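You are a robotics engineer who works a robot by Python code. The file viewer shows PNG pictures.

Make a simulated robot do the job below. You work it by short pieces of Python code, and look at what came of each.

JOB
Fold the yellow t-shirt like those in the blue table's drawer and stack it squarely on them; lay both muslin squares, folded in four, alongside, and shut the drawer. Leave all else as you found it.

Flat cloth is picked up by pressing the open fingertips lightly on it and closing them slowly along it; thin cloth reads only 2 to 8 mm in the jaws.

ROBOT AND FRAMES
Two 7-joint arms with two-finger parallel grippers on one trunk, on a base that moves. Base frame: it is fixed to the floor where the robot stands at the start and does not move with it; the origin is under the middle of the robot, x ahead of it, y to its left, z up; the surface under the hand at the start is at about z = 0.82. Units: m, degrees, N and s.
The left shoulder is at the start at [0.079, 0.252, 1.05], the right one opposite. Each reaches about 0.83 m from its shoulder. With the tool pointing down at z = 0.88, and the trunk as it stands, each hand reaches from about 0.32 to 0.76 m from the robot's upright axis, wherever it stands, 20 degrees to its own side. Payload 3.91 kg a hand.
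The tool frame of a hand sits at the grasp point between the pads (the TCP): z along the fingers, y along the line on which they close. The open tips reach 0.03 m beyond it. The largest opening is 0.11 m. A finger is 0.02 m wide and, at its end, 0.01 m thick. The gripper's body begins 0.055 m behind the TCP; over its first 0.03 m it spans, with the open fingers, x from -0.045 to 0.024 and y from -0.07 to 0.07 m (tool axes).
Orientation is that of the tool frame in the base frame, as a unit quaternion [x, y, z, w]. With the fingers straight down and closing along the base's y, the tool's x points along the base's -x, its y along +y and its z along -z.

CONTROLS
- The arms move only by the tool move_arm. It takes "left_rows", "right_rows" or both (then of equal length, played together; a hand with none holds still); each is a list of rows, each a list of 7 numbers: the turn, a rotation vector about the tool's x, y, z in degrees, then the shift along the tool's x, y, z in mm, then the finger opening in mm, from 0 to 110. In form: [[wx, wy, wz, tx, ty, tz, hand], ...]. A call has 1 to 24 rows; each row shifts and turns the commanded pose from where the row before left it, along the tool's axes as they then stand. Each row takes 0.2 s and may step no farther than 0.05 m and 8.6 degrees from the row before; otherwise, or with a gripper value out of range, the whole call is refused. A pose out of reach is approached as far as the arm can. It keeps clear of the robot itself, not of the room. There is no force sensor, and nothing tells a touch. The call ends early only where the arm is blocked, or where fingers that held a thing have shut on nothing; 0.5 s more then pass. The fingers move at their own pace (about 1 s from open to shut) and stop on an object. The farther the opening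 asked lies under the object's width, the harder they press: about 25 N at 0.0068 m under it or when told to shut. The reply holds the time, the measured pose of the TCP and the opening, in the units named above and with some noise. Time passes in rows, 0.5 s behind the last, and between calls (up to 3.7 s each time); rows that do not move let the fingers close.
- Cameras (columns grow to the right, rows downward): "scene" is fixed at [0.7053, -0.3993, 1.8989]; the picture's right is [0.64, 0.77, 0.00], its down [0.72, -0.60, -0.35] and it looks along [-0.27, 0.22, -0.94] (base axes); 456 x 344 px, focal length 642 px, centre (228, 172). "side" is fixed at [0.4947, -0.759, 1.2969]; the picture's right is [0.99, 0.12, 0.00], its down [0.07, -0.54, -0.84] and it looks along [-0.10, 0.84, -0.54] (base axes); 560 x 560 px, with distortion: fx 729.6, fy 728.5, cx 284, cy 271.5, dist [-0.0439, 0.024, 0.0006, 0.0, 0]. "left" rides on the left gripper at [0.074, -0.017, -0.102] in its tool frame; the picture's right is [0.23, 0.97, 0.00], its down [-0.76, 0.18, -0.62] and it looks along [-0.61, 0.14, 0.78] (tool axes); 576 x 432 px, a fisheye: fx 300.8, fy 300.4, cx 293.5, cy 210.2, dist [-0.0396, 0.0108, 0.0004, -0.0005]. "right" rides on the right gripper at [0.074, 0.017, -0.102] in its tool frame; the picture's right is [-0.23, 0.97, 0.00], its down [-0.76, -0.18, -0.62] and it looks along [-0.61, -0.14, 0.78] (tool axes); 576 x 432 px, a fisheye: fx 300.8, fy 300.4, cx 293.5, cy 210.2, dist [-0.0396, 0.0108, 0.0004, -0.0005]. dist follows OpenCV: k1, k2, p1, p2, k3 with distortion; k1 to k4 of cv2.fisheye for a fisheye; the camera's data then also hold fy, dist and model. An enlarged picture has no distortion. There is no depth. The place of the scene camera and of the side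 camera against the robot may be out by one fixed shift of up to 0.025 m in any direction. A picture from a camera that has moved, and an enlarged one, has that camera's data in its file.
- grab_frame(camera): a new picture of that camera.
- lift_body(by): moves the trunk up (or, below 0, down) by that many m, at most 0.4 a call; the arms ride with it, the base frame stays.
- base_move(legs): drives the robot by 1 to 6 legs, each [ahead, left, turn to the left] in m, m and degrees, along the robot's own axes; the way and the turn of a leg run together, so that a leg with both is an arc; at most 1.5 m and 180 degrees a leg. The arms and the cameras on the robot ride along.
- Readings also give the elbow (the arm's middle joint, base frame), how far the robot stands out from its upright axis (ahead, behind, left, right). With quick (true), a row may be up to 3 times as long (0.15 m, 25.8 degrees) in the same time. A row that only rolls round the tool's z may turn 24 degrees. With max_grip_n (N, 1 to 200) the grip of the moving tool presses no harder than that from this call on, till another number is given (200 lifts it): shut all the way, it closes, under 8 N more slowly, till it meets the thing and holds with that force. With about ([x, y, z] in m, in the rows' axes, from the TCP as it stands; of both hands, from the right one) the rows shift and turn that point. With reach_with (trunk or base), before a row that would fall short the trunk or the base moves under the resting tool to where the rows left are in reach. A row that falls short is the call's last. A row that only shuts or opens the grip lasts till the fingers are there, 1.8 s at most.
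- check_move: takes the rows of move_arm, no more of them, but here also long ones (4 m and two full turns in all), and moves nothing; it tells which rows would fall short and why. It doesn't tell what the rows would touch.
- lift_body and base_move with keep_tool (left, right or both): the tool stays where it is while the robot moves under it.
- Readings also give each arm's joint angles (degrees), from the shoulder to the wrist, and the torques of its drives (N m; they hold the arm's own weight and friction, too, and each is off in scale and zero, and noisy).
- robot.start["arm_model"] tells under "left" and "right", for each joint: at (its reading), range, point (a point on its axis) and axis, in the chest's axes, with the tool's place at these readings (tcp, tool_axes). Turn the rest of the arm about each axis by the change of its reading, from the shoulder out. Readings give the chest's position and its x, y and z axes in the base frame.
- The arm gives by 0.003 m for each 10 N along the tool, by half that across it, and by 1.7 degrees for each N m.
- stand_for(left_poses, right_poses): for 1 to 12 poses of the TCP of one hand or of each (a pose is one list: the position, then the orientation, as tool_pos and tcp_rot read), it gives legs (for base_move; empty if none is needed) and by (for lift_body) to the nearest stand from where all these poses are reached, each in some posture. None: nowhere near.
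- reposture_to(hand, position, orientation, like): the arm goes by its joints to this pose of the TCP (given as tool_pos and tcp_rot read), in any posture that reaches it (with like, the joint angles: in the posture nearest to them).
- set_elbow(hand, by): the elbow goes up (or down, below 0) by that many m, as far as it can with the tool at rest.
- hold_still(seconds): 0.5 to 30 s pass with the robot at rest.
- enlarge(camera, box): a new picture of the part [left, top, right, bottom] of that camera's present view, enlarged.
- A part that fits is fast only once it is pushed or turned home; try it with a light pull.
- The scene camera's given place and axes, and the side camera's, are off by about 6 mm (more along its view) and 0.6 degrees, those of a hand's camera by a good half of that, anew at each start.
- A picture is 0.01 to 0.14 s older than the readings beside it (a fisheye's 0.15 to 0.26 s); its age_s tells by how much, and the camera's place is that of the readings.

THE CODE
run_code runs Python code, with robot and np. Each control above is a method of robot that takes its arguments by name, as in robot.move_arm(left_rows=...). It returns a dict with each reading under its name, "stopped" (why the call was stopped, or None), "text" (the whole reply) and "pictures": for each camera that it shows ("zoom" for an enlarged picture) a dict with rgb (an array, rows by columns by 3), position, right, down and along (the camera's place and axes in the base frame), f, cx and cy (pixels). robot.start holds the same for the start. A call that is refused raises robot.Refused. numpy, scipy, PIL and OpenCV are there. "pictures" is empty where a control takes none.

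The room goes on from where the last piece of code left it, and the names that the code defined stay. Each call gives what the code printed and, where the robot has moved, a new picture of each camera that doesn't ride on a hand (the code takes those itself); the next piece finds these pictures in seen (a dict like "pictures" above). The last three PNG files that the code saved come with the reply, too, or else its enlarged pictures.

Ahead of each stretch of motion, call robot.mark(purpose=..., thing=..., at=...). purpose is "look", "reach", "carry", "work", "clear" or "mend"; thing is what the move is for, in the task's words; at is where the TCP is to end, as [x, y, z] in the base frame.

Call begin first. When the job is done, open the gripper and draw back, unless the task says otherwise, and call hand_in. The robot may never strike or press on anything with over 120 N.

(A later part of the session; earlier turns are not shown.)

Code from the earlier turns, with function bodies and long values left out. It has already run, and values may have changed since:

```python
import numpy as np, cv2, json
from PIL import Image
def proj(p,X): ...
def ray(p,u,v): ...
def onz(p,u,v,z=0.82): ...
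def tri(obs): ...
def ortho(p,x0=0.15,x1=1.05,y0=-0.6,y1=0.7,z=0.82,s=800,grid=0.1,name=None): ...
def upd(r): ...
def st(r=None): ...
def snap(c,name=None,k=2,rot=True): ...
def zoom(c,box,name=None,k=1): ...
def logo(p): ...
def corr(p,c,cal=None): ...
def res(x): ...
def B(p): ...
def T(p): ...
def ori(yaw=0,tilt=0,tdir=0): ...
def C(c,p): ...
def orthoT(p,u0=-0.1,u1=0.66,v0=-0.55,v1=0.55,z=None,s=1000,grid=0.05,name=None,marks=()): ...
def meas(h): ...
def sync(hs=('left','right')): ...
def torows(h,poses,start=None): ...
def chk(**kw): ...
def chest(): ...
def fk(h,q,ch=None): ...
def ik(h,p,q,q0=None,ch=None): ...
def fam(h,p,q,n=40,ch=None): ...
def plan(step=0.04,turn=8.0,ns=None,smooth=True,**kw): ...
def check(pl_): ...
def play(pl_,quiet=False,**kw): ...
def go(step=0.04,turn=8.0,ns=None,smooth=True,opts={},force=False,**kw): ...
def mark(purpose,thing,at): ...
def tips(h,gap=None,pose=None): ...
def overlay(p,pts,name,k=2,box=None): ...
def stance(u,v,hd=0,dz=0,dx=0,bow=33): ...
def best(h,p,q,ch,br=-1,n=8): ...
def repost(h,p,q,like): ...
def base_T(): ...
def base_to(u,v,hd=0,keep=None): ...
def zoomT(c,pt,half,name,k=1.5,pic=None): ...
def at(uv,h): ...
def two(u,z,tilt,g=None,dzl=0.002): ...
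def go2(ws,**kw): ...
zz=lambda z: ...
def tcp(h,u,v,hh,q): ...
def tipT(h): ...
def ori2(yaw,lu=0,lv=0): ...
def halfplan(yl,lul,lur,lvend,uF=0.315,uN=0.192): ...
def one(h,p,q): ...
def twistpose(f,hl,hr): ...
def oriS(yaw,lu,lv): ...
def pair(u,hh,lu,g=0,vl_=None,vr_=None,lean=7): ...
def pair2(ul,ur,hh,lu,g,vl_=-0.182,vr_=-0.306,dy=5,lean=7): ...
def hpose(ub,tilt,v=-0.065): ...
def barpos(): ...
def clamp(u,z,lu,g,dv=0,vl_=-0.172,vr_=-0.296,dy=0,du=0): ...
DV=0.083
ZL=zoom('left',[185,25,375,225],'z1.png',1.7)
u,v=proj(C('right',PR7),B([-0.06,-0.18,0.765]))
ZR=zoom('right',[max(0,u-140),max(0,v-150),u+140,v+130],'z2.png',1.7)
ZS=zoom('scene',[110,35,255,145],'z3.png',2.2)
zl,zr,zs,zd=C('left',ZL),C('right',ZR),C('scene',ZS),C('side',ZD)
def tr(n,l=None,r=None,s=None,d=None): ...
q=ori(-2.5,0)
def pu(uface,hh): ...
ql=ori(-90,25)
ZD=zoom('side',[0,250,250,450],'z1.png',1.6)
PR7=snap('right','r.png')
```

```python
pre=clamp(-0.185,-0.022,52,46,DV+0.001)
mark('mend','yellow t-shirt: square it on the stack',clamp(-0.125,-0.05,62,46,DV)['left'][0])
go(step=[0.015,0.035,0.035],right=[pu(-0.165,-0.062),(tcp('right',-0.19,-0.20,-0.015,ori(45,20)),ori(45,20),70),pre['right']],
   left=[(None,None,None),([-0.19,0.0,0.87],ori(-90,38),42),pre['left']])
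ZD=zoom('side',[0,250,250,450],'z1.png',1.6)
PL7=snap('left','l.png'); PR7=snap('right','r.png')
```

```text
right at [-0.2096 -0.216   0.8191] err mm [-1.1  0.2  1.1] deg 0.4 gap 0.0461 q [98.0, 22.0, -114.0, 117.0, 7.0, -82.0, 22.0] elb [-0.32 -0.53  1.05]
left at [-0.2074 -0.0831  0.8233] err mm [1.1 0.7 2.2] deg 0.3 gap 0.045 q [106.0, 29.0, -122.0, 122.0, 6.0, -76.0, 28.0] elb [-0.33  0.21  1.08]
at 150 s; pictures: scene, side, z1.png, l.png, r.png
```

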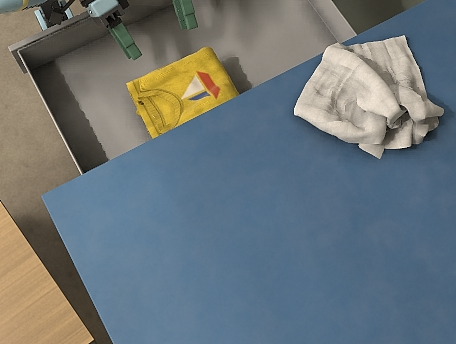

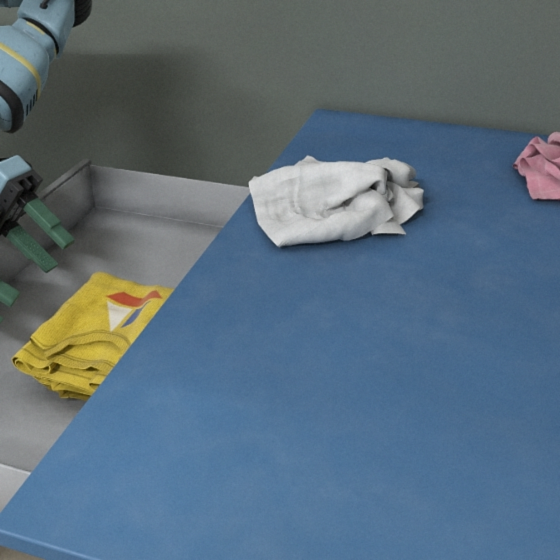

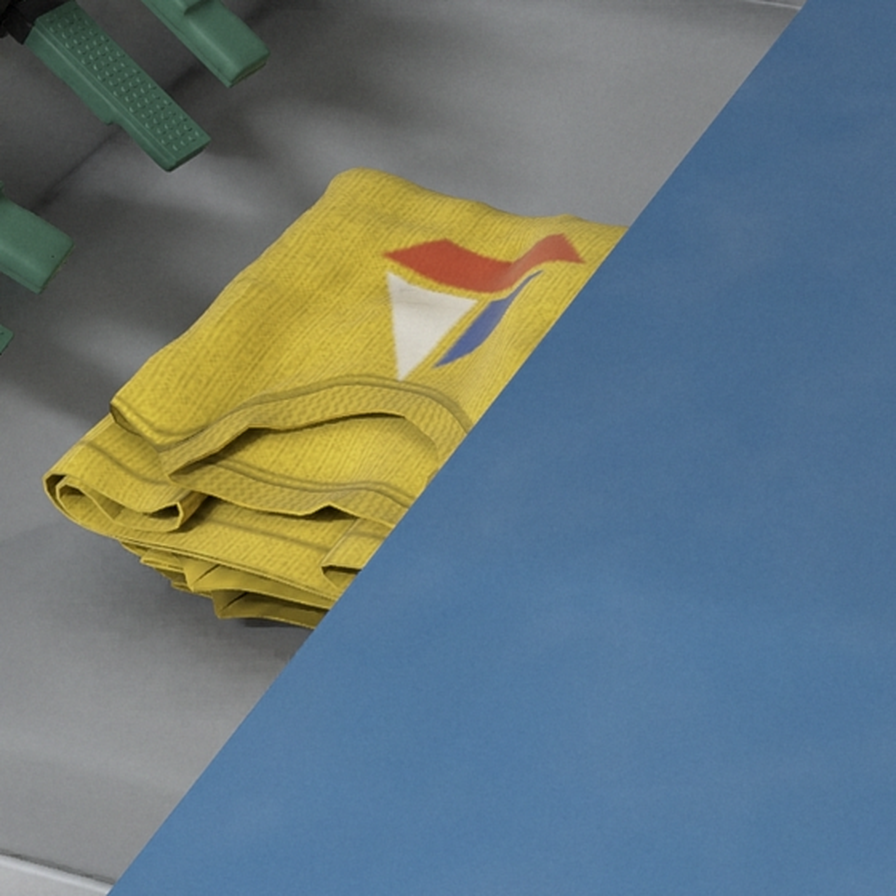

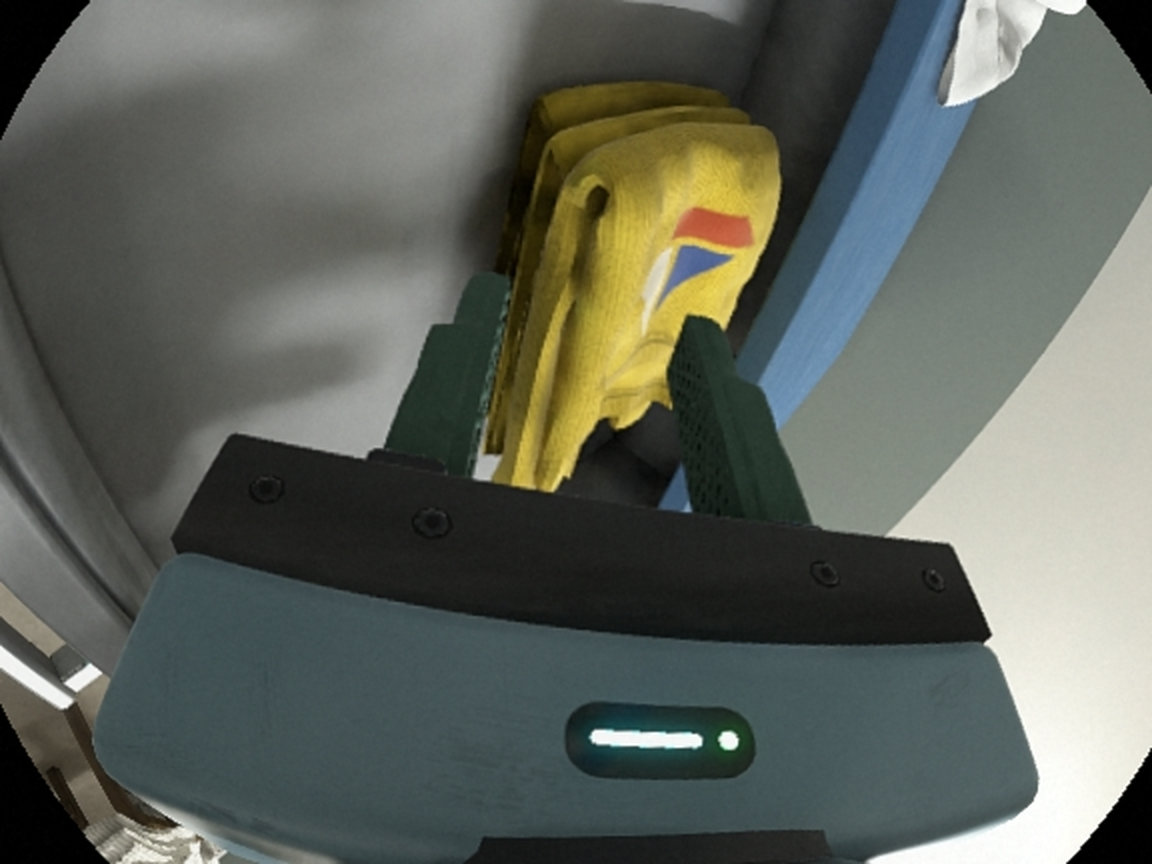

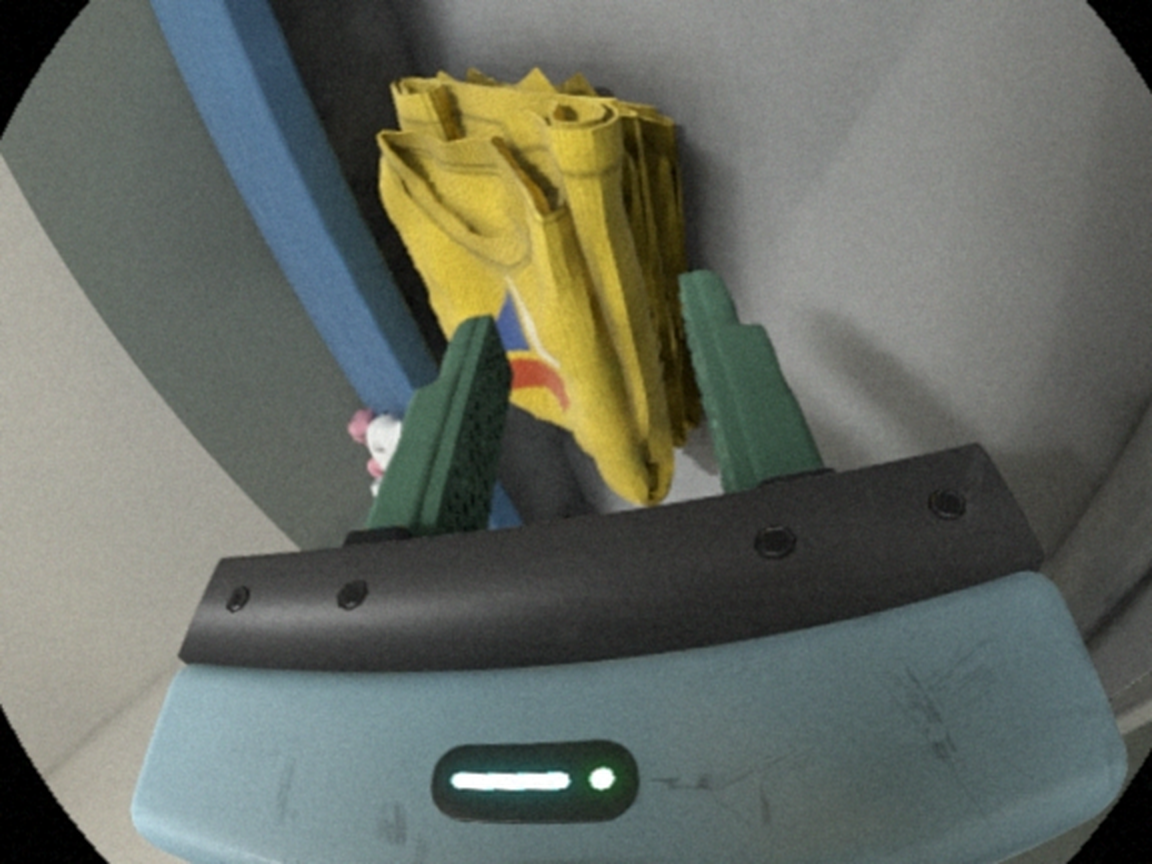

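```python
D2=DV+0.001
go2([clamp(-0.163,-0.053,60,46,D2,du=0.003),clamp(-0.128,-0.055,61,46,D2,du=0.003),clamp(-0.122,-0.053,62,0,D2,du=0.003),clamp(-0.122,-0.053,62,0,D2,du=0.003)],step=[0.02,0.012,0.01,0.01],ns=[0,0,5,1])
ZD0=zoom('side',[0,250,250,450],'z0.png',1.6)
go2([clamp(-0.098,-0.053,63,0,D2,du=0.0)],step=0.004)
ZD=zoom('side',[0,250,250,450],'z1.png',1.6)
PL7=snap('left'); PR7=snap('right')
Image.fromarray(np.hstack([PL7['rgb'][:300,150:480],PR7['rgb'][:300,130:460]])).resize((1320,600),Image.LANCZOS).save('lr.png')
```

```text
left at [-0.1446 -0.083   0.788 ] err mm [0.6 0.8 2.3] deg 0.5 gap 0.009 q [101.0, 26.0, -124.0, 106.0, -7.0, -70.0, 32.0] elb [-0.33  0.2   1.06]
right at [-0.1526 -0.2162  0.7834] err mm [-1.4 -0.1  0.8] deg 0.4 gap 0.0068 q [95.0, 19.0, -117.0, 102.0, -5.0, -75.0, 26.0] elb [-0.32 -0.51  1.02]
left at [-0.1232 -0.0832  0.7875] err mm [1.3 0.6 2.2] deg 0.2 gap 0.009 q [100.0, 25.0, -123.0, 102.0, -7.0, -67.0, 32.0] elb [-0.32  0.19  1.05]
right at [-0.1254 -0.2159  0.7828] err mm [-1.   0.2  0.6] deg 0.5 gap 0.0068 q [95.0, 18.0, -116.0, 97.0, -5.0, -71.0, 26.0] elb [-0.32 -0.51  1.02]
at 155 s; pictures: scene, side, z0.png, z1.png, lr.png
```

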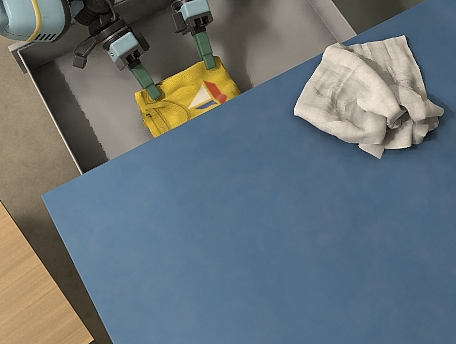

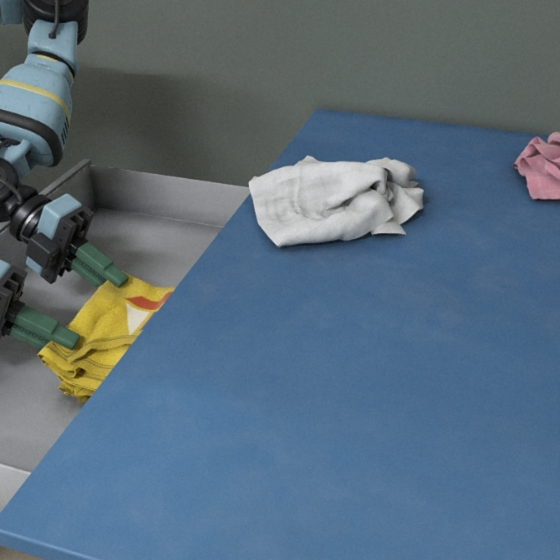

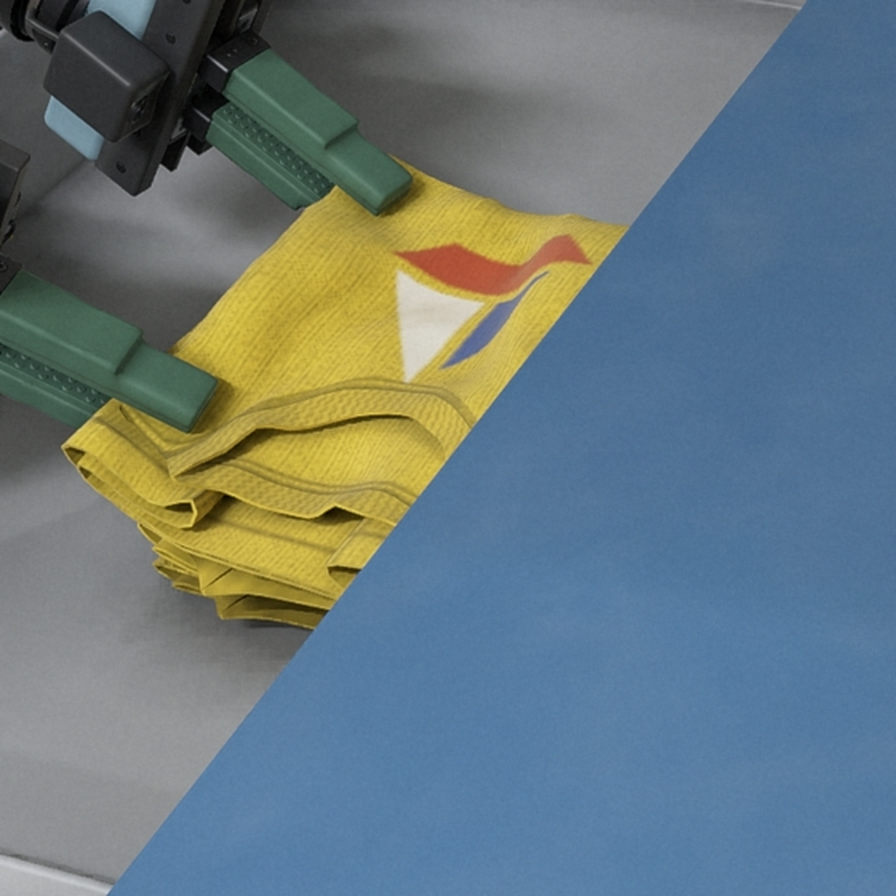

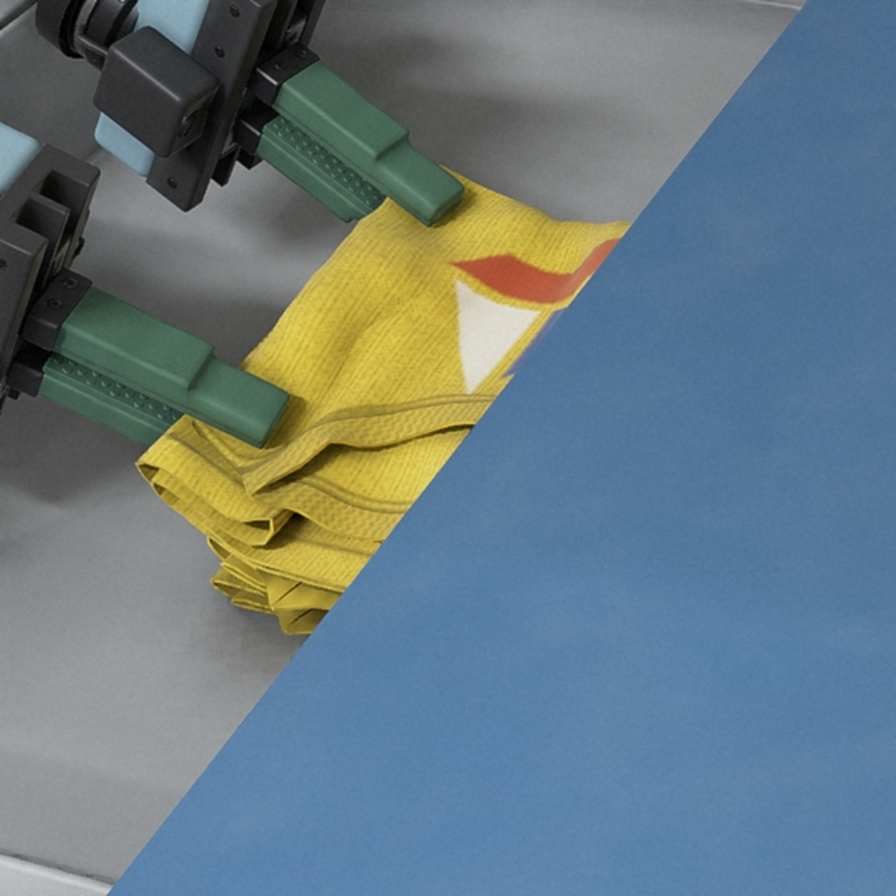

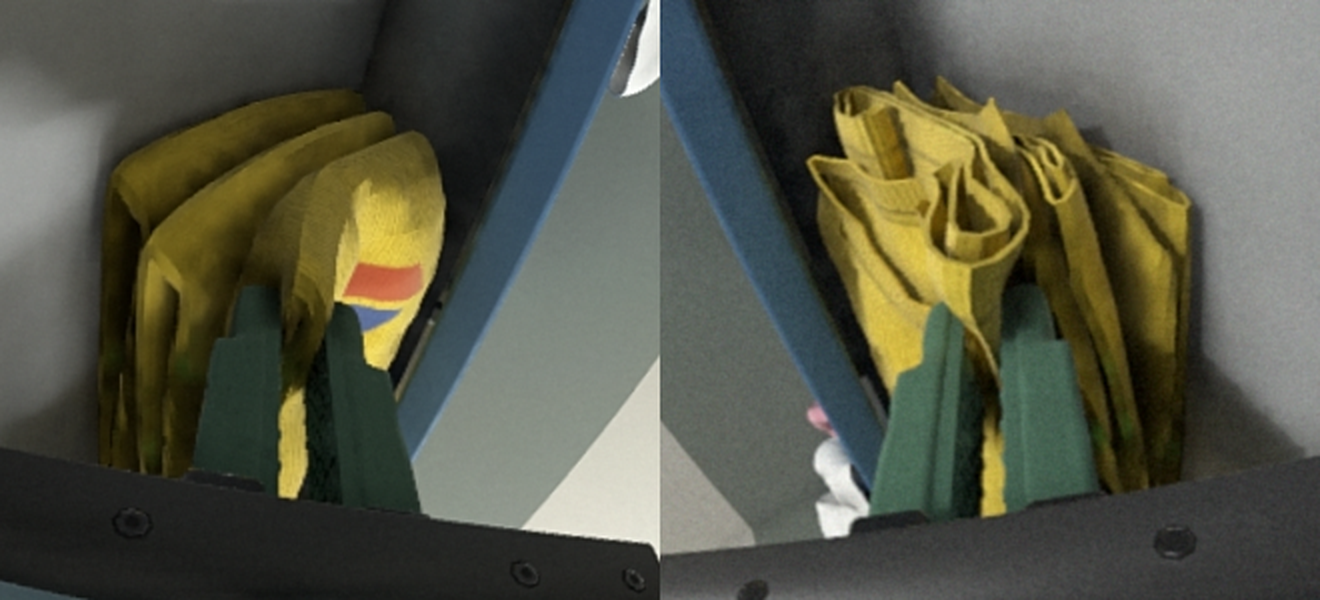

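```python
z=zoom('right',[200,20,420,220],'z1.png',1.7); z=zoom('left',[180,30,400,240],'z2.png',1.7); z=zoom('side',[20,320,130,420],'z3.png',1.4)
```

```text
at 156 s; pictures: z1.png, z2.png, z3.png
```

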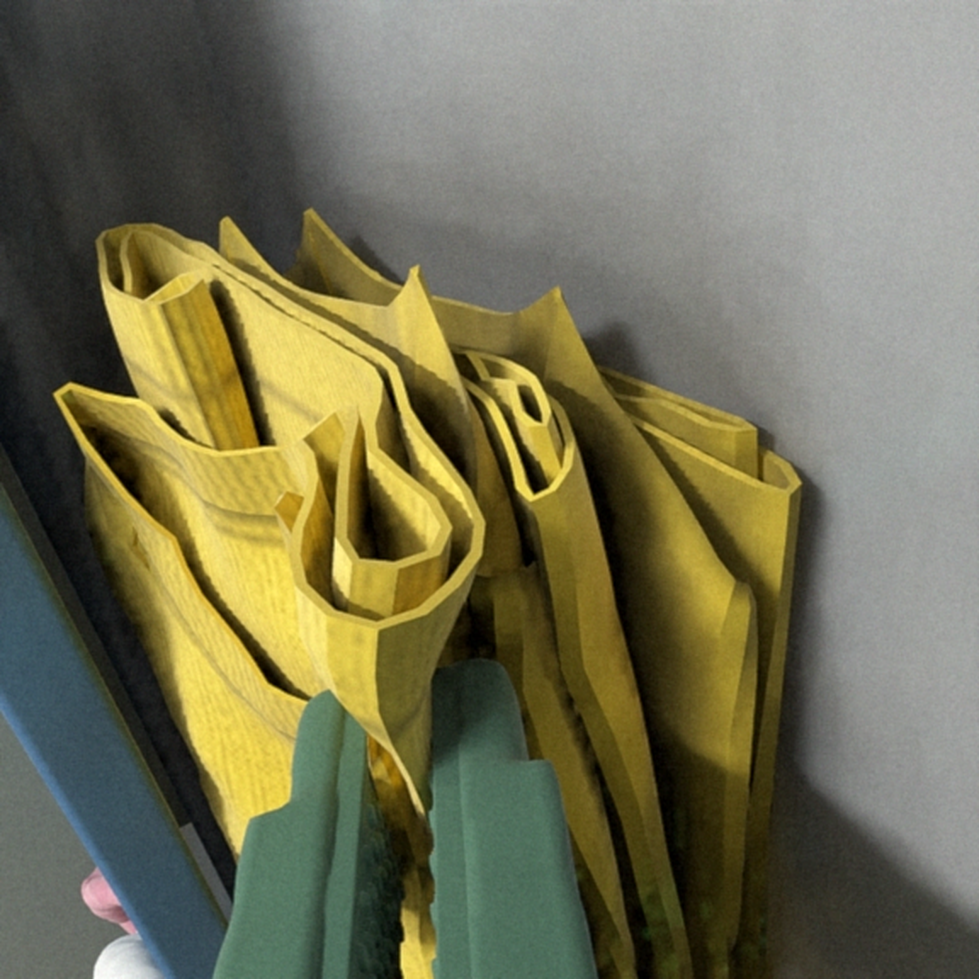

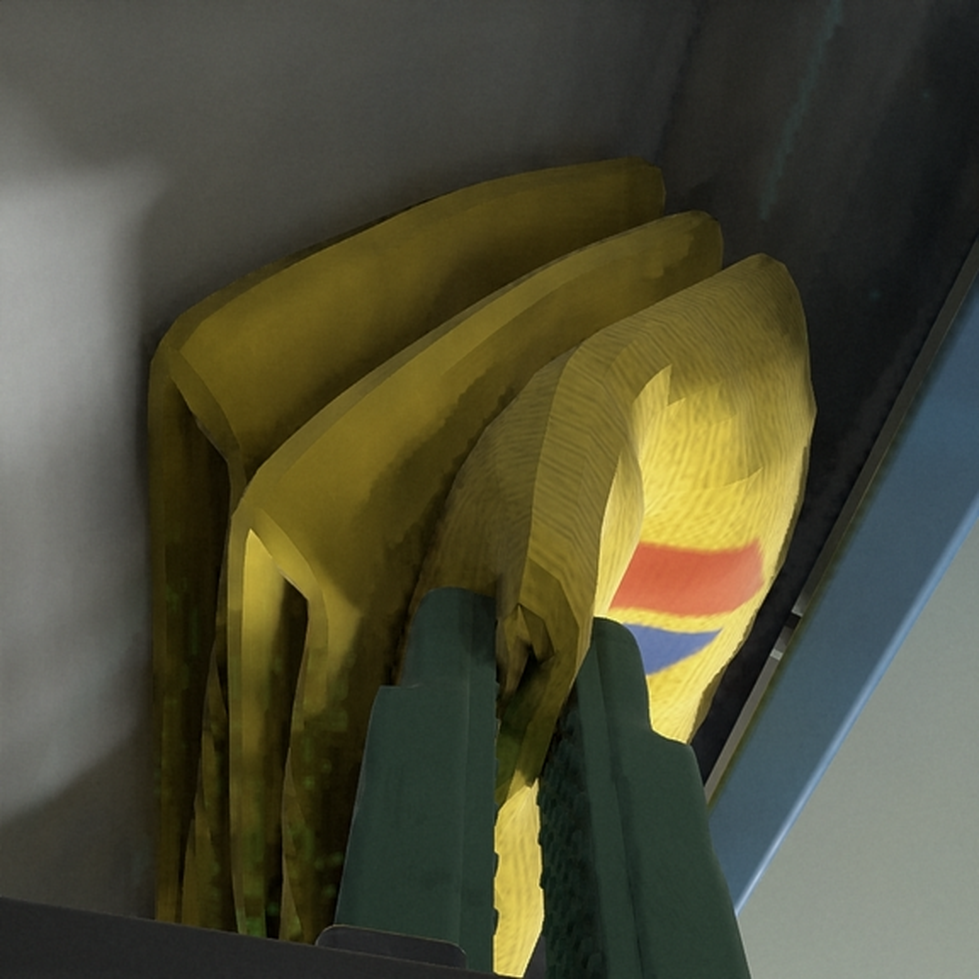

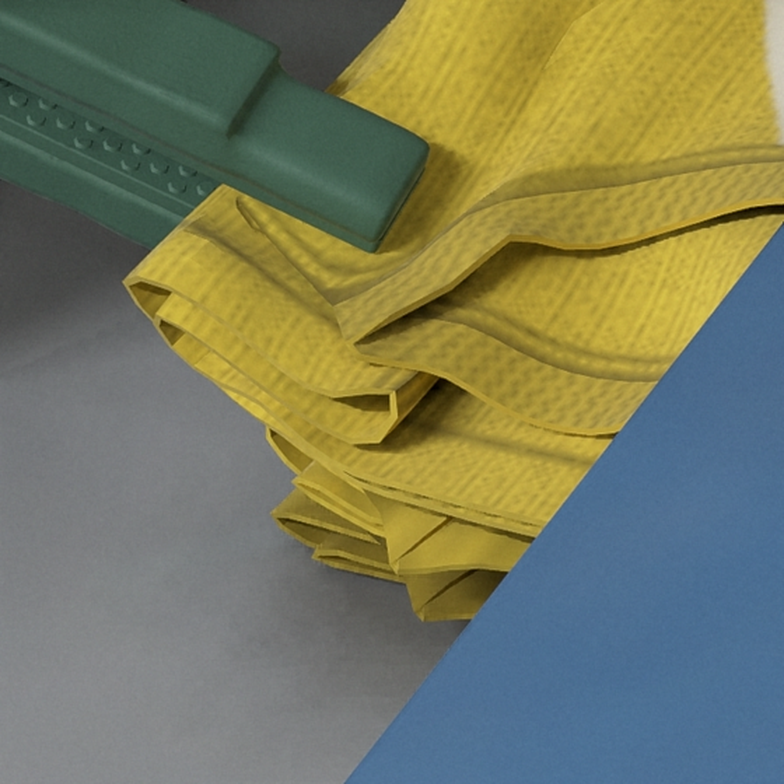

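```python
go2([clamp(-0.104,-0.053,63,0,D2),clamp(-0.105,-0.044,64,0,D2)],step=0.004)
ZR=zoom('right',[200,20,420,220],'z1.png',1.7); ZL=zoom('left',[180,30,400,240],'z2.png',1.7); ZD=zoom('side',[20,320,130,420],'z3.png',1.4)
```

```text
left at [-0.1312 -0.0827  0.7957] err mm [0.5 1.1 1.9] deg 0.1 gap 0.009 q [100.0, 26.0, -123.0, 104.0, -8.0, -70.0, 31.0] elb [-0.32  0.2   1.05]
right at [-0.1328 -0.216   0.7917] err mm [-1.1  0.1  1. ] deg 0.3 gap 0.0068 q [96.0, 19.0, -117.0, 99.0, -6.0, -73.0, 27.0] elb [-0.32 -0.51  1.03]
at 158 s; pictures: scene, side, z1.png, z2.png, z3.png
```

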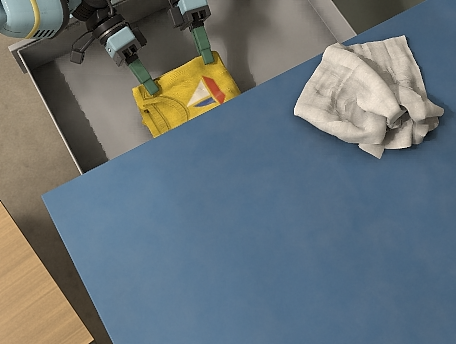

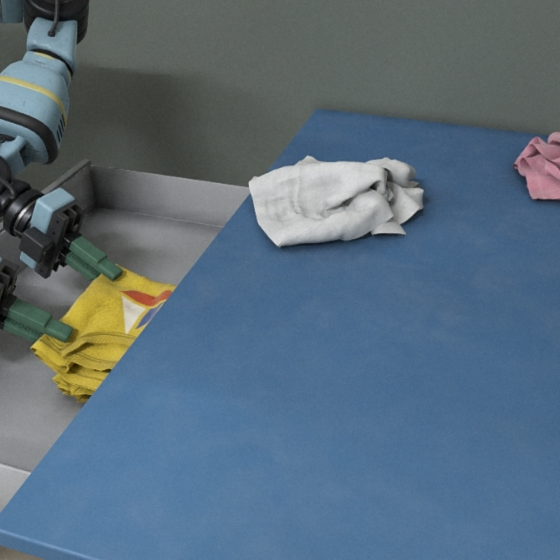

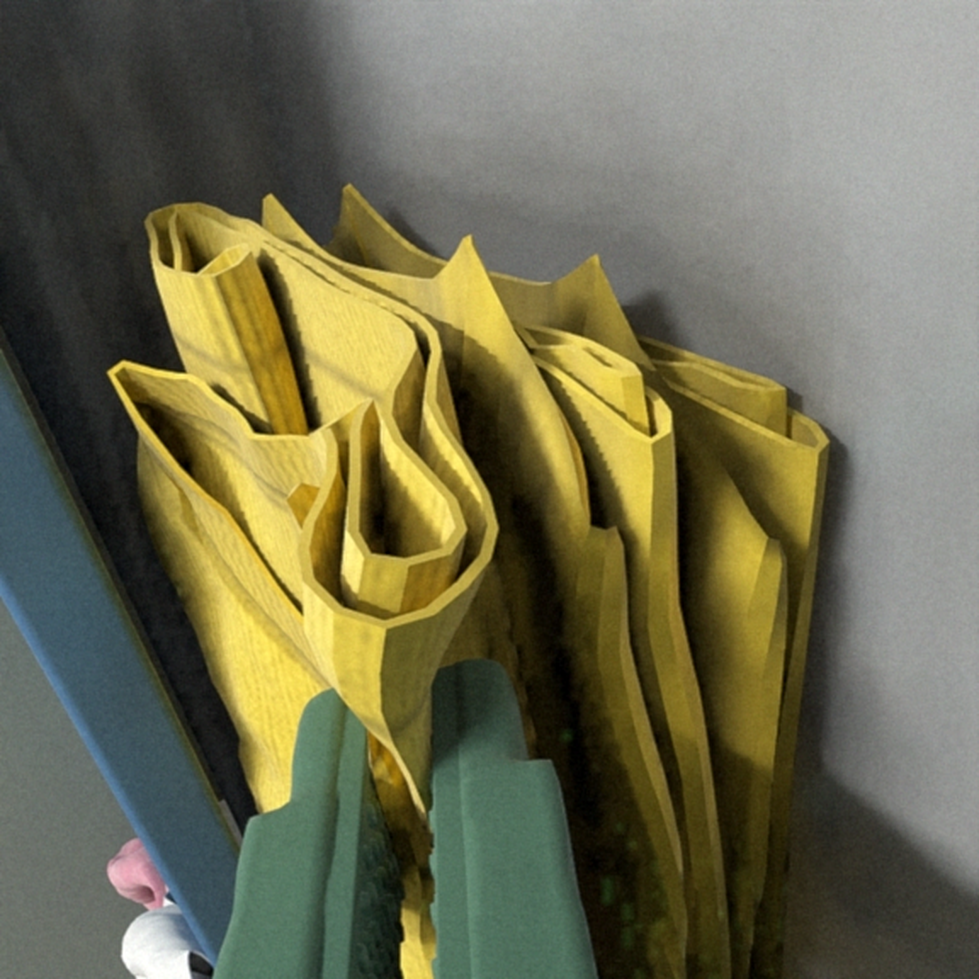

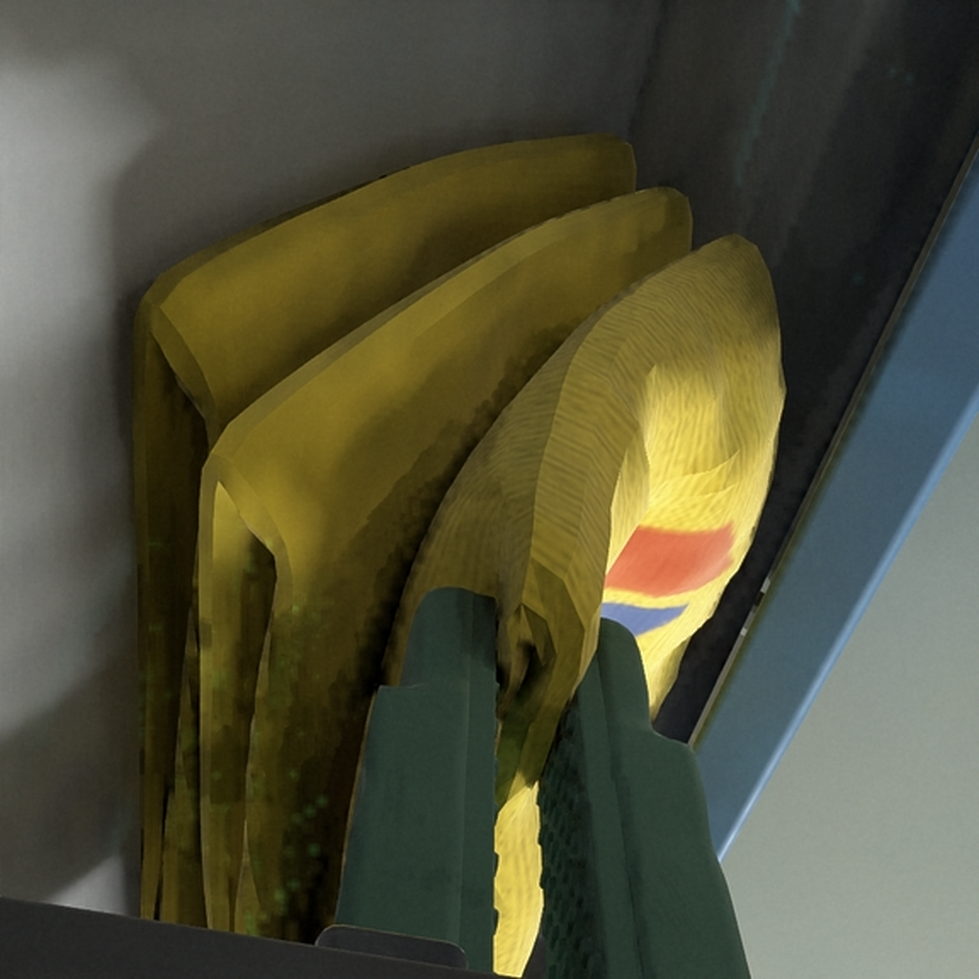

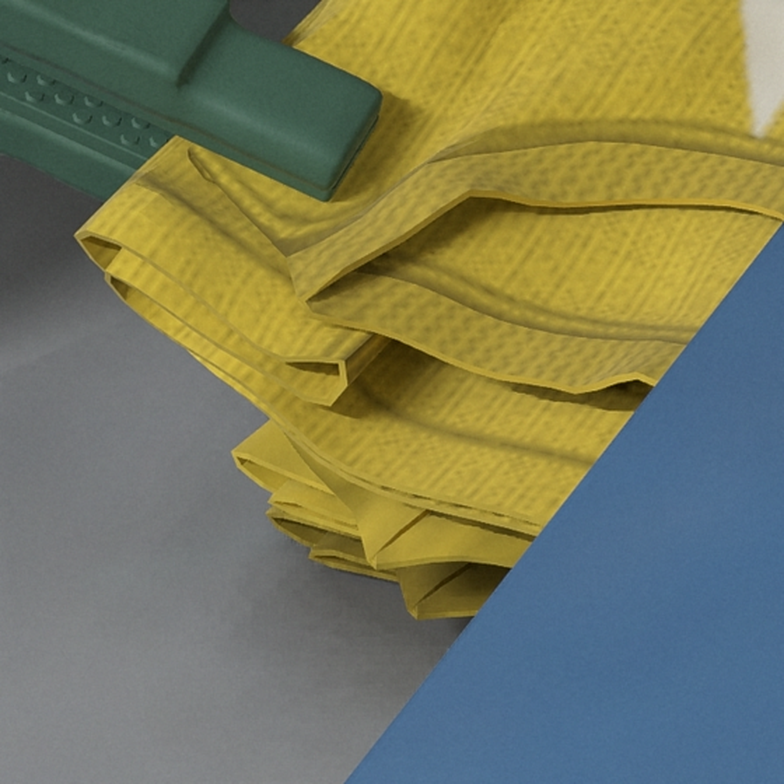

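```python
zr,zl,zd=C('right',ZR),C('left',ZL),C('side',ZD)
def t2(n,a,b):
    X,e=tri([(zr,a[0]/1.7,a[1]/1.7),(zd,b[0]/1.4,b[1]/1.4)]); print(n,T(X).round(4),np.round(e,4)); return T(X)
a=t2('top collar near',(468,236),(374,567)); b=t2('low collar near',(597,255),(414,617)); t2('top hem corner',(657,440),(233,455)); t2('low hem corner',(826,440),(267,513)); t2('my hem corner',(385,627),(76,236))
print('top collar far',T(onz(zr,268/1.7,194/1.7,a[2]+0.001)).round(4),'low far',T(onz(zr,347/1.7,184/1.7,b[2])).round(4))
for z in(0.757,0.762): print('my hem far',T(onz(zr,146/1.7,220/1.7,z)).round(4))
print('left: top near',T(onz(zl,205/1.7,465/1.7,0.737)).round(3),'top far',T(onz(zl,688/1.7,200/1.7,0.737)).round(3),'low near',T(onz(zl,140/1.7,300/1.7,0.716)).round(3),'low far',T(onz(zl,630/1.7,145/1.7,0.716)).round(3),'mine far',T(onz(zl,745/1.7,237/1.7,0.758)).round(3))
```

```text
top collar near [-0.0767 -0.2622  0.7415] [0.0027 0.0027]
low collar near [-0.0777 -0.2535  0.7228] [0.0028 0.0028]
top hem corner [-0.1145 -0.2444  0.7404] [0.0025 0.0025]
low hem corner [-0.1181 -0.2354  0.7181] [0.0018 0.0018]
my hem corner [-0.1322 -0.2491  0.7858] [0.002 0.002]
top collar far [ 0.004  -0.2562  0.7425] low far [ 0.0139 -0.2505  0.7228]
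my hem far [ 0.047  -0.2514  0.757 ]
my hem far [ 0.0238 -0.256   0.762 ]
left: top near [-0.113 -0.074  0.737] top far [ 0.071 -0.069  0.737] low near [-0.1   -0.063  0.716] low far [ 0.079 -0.065  0.716] mine far [ 0.052 -0.067  0.758]
at 158 s; pictures: none, as the robot has not moved
```

```python
go2([clamp(-0.091,-0.046,65,0,D2)],step=0.003)
ZR=zoom('right',[200,20,420,220],'z1.png',1.7); ZL=zoom('left',[180,30,400,240],'z2.png',1.7); ZD=zoom('side',[20,320,130,420],'z3.png',1.4)
```

```text
left at [-0.1178 -0.083   0.7936] err mm [0.2 0.9 2.2] deg 0.1 gap 0.009 q [101.0, 25.0, -123.0, 101.0, -9.0, -68.0, 32.0] elb [-0.32  0.19  1.05]
right at [-0.1194 -0.2168  0.7892] err mm [-1.5 -0.6  0.9] deg 0.5 gap 0.0068 q [95.0, 18.0, -117.0, 96.0, -7.0, -71.0, 27.0] elb [-0.32 -0.51  1.03]
at 159 s; pictures: scene, side, z1.png, z2.png, z3.png
```

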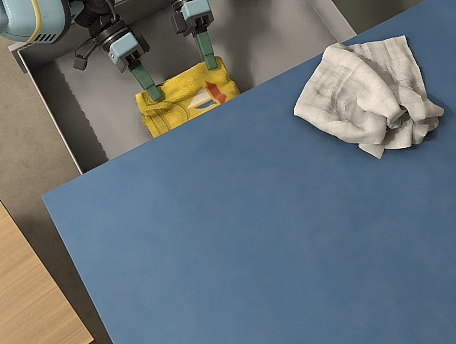

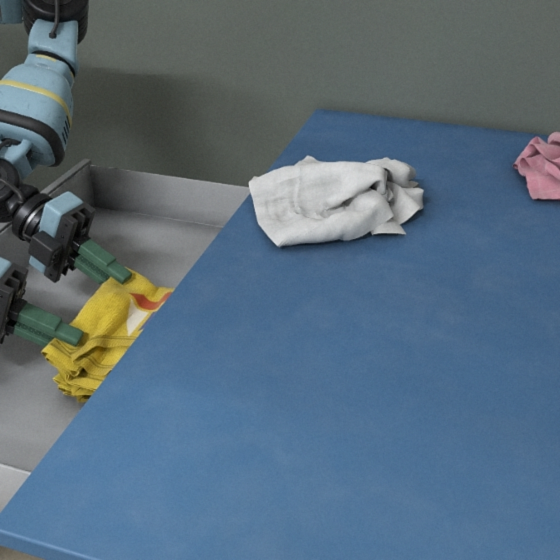

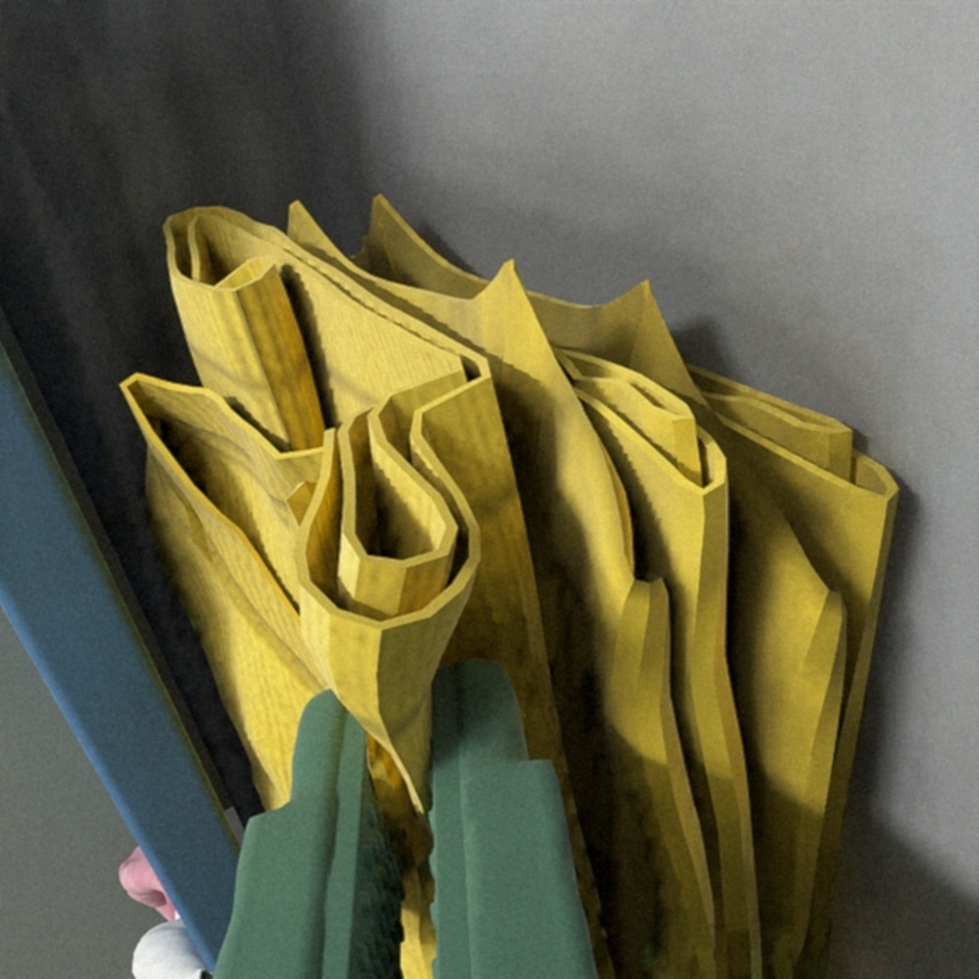

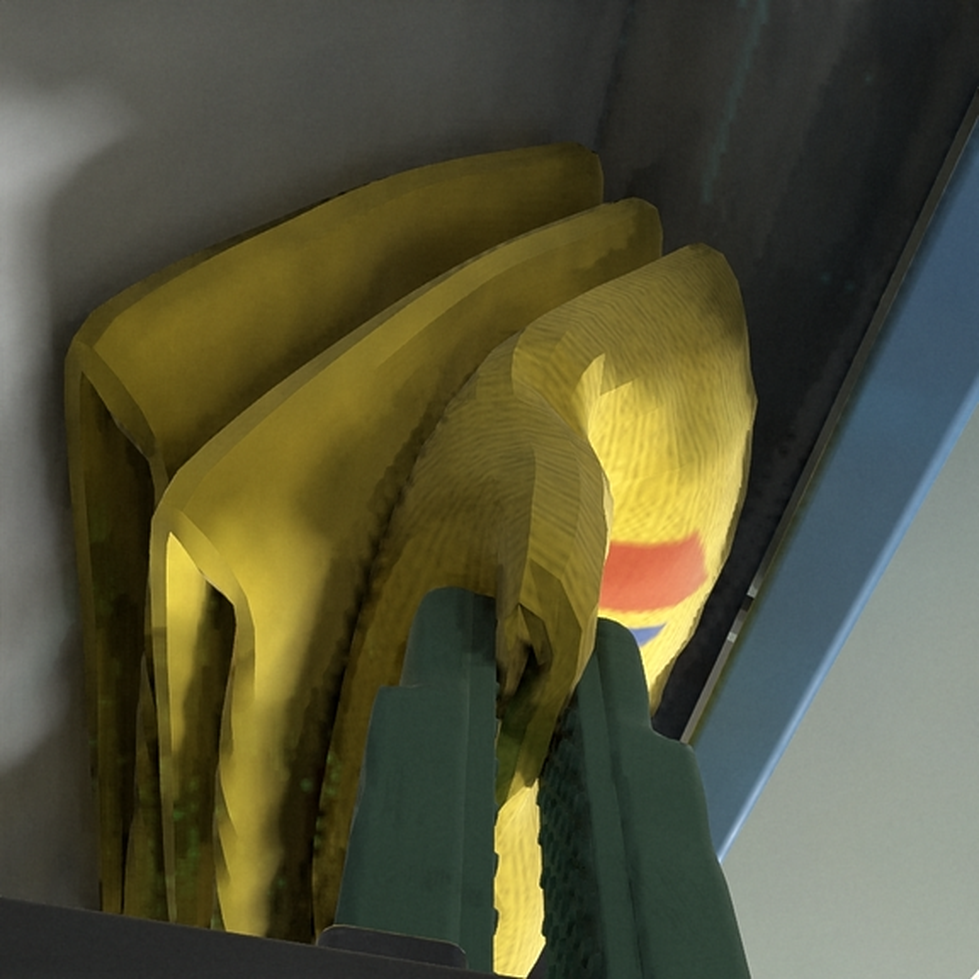

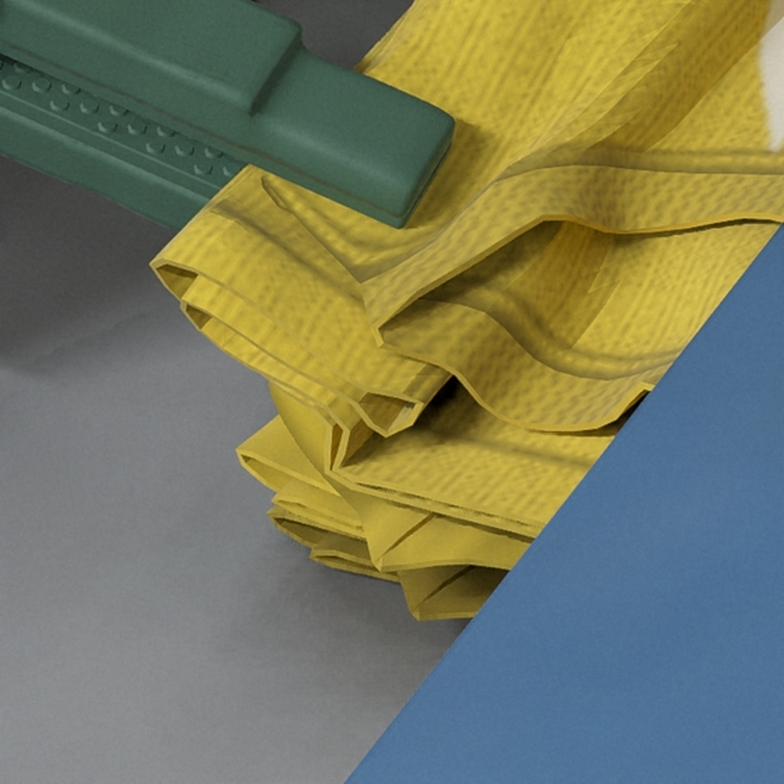

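```python
mark('mend','yellow t-shirt: draw the pile clear of the table top',clamp(-0.19,-0.052,46,0,D2)['left'][0])
go2([clamp(-0.112,-0.054,61,0,D2),clamp(-0.135,-0.056,57,0,D2)],step=0.005)
ZR=zoom('right',[200,20,420,220],'z1.png',1.7); ZL=zoom('left',[180,30,400,240],'z2.png',1.7); ZD=zoom('side',[20,320,130,420],'z3.png',1.4)
```

```text
left at [-0.1591 -0.0826  0.7875] err mm [0.8 1.2 2.5] deg 0.3 gap 0.0086 q [102.0, 26.0, -124.0, 109.0, -2.0, -69.0, 30.0] elb [-0.32  0.2   1.06]
right at [-0.161  -0.2167  0.7827] err mm [-1.  -0.6  0.8] deg 0.2 gap 0.0068 q [96.0, 20.0, -116.0, 104.0, -0.0, -74.0, 25.0] elb [-0.32 -0.52  1.03]
at 162 s; pictures: scene, side, z1.png, z2.png, z3.png
```

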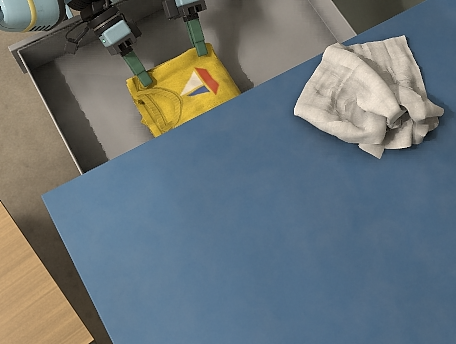

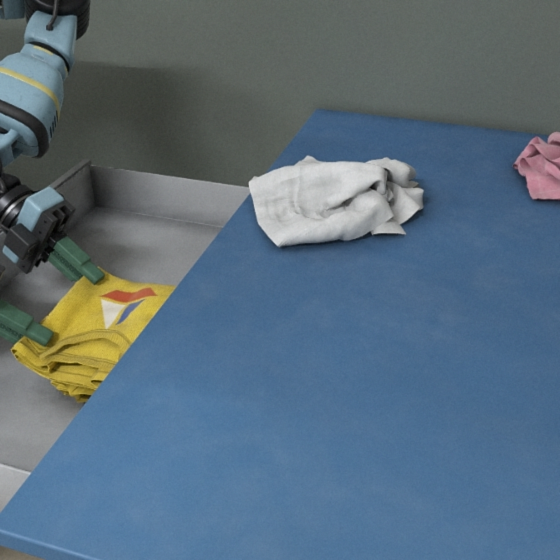

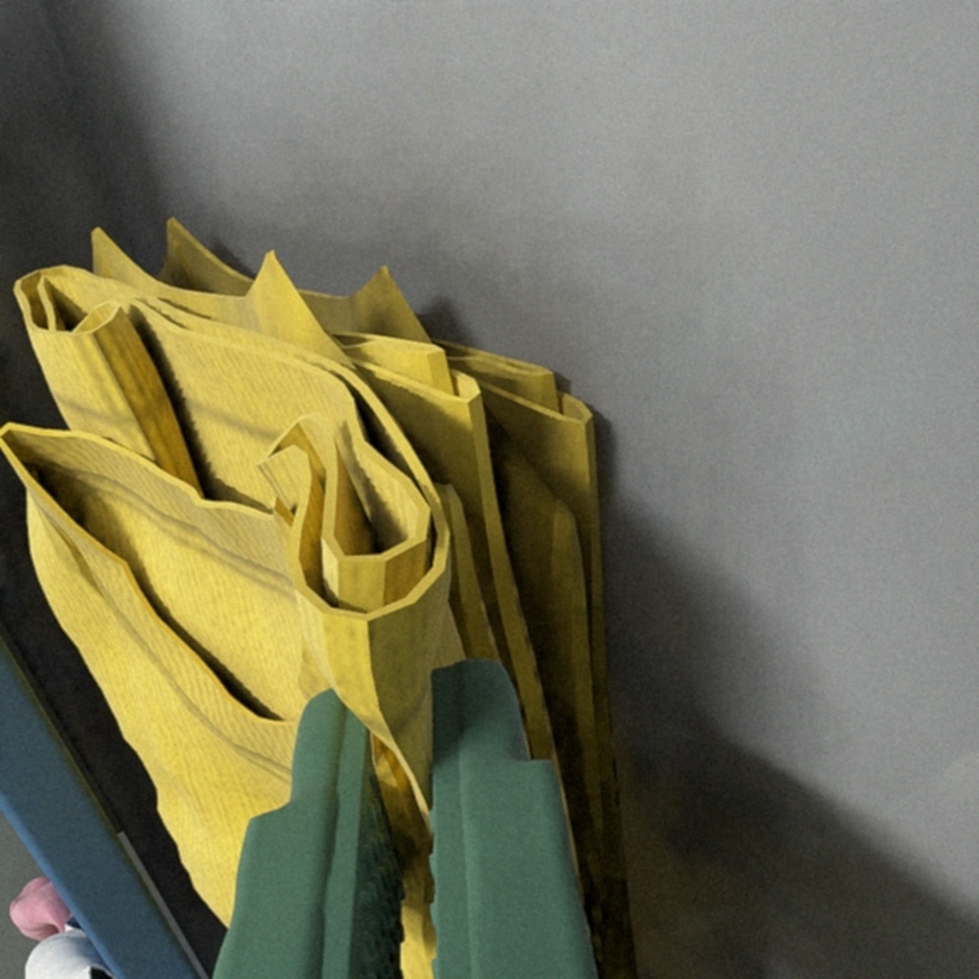

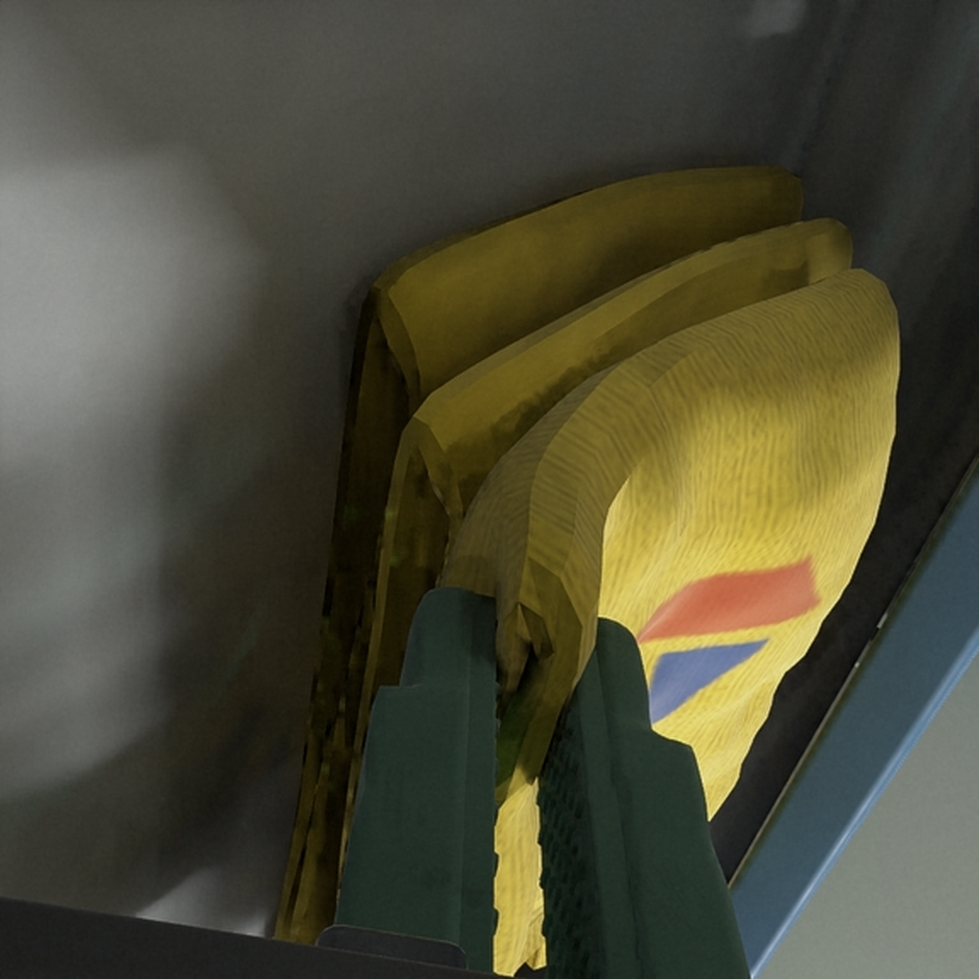

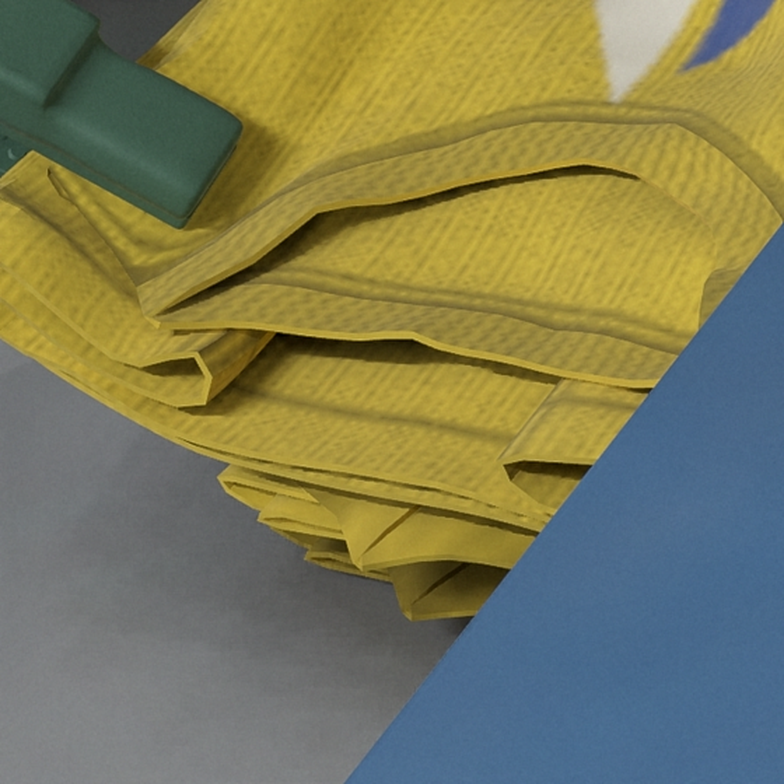

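```python
mark('mend','yellow t-shirt: lay it afresh on the stack',clamp(-0.08,-0.05,55,0,D2)['left'][0])
go2([clamp(-0.142,-0.02,54,0,D2),clamp(-0.13,0.06,46,0,D2),clamp(-0.08,0.15,44,0,D2),clamp(0.0,0.178,46,0,D2),clamp(0.055,0.168,48,0,D2)],step=[0.015,0.022,0.025,0.025,0.018])
z=zoom('side',[60,100,360,400],'z1.png',1.6)
PL7=snap('left'); PR7=snap('right')
Image.fromarray(np.hstack([PL7['rgb'][:300,130:460],PR7['rgb'][:300,130:460]])).resize((1320,600),Image.LANCZOS).save('lr.png')
SS=snap('scene'); orthoT(C('scene',SS),-0.2,0.08,-0.32,0.0,s=1700,z=0.745,grid=0.02,name='o1.png');
```

```text
left at [ 0.034  -0.0828  1.015 ] err mm [1.1 1.  2.3] deg 0.3 gap 0.0086 q [127.0, 22.0, -110.0, 80.0, 60.0, -47.0, -17.0] elb [-0.31  0.17  1.21]
right at [ 0.0324 -0.2154  1.0098] err mm [-0.6  0.8  0.2] deg 0.3 gap 0.0068 q [119.0, 16.0, -98.0, 75.0, 52.0, -56.0, -19.0] elb [-0.29 -0.49  1.16]
at 167 s; pictures: scene, side, z1.png, lr.png, o1.png
```

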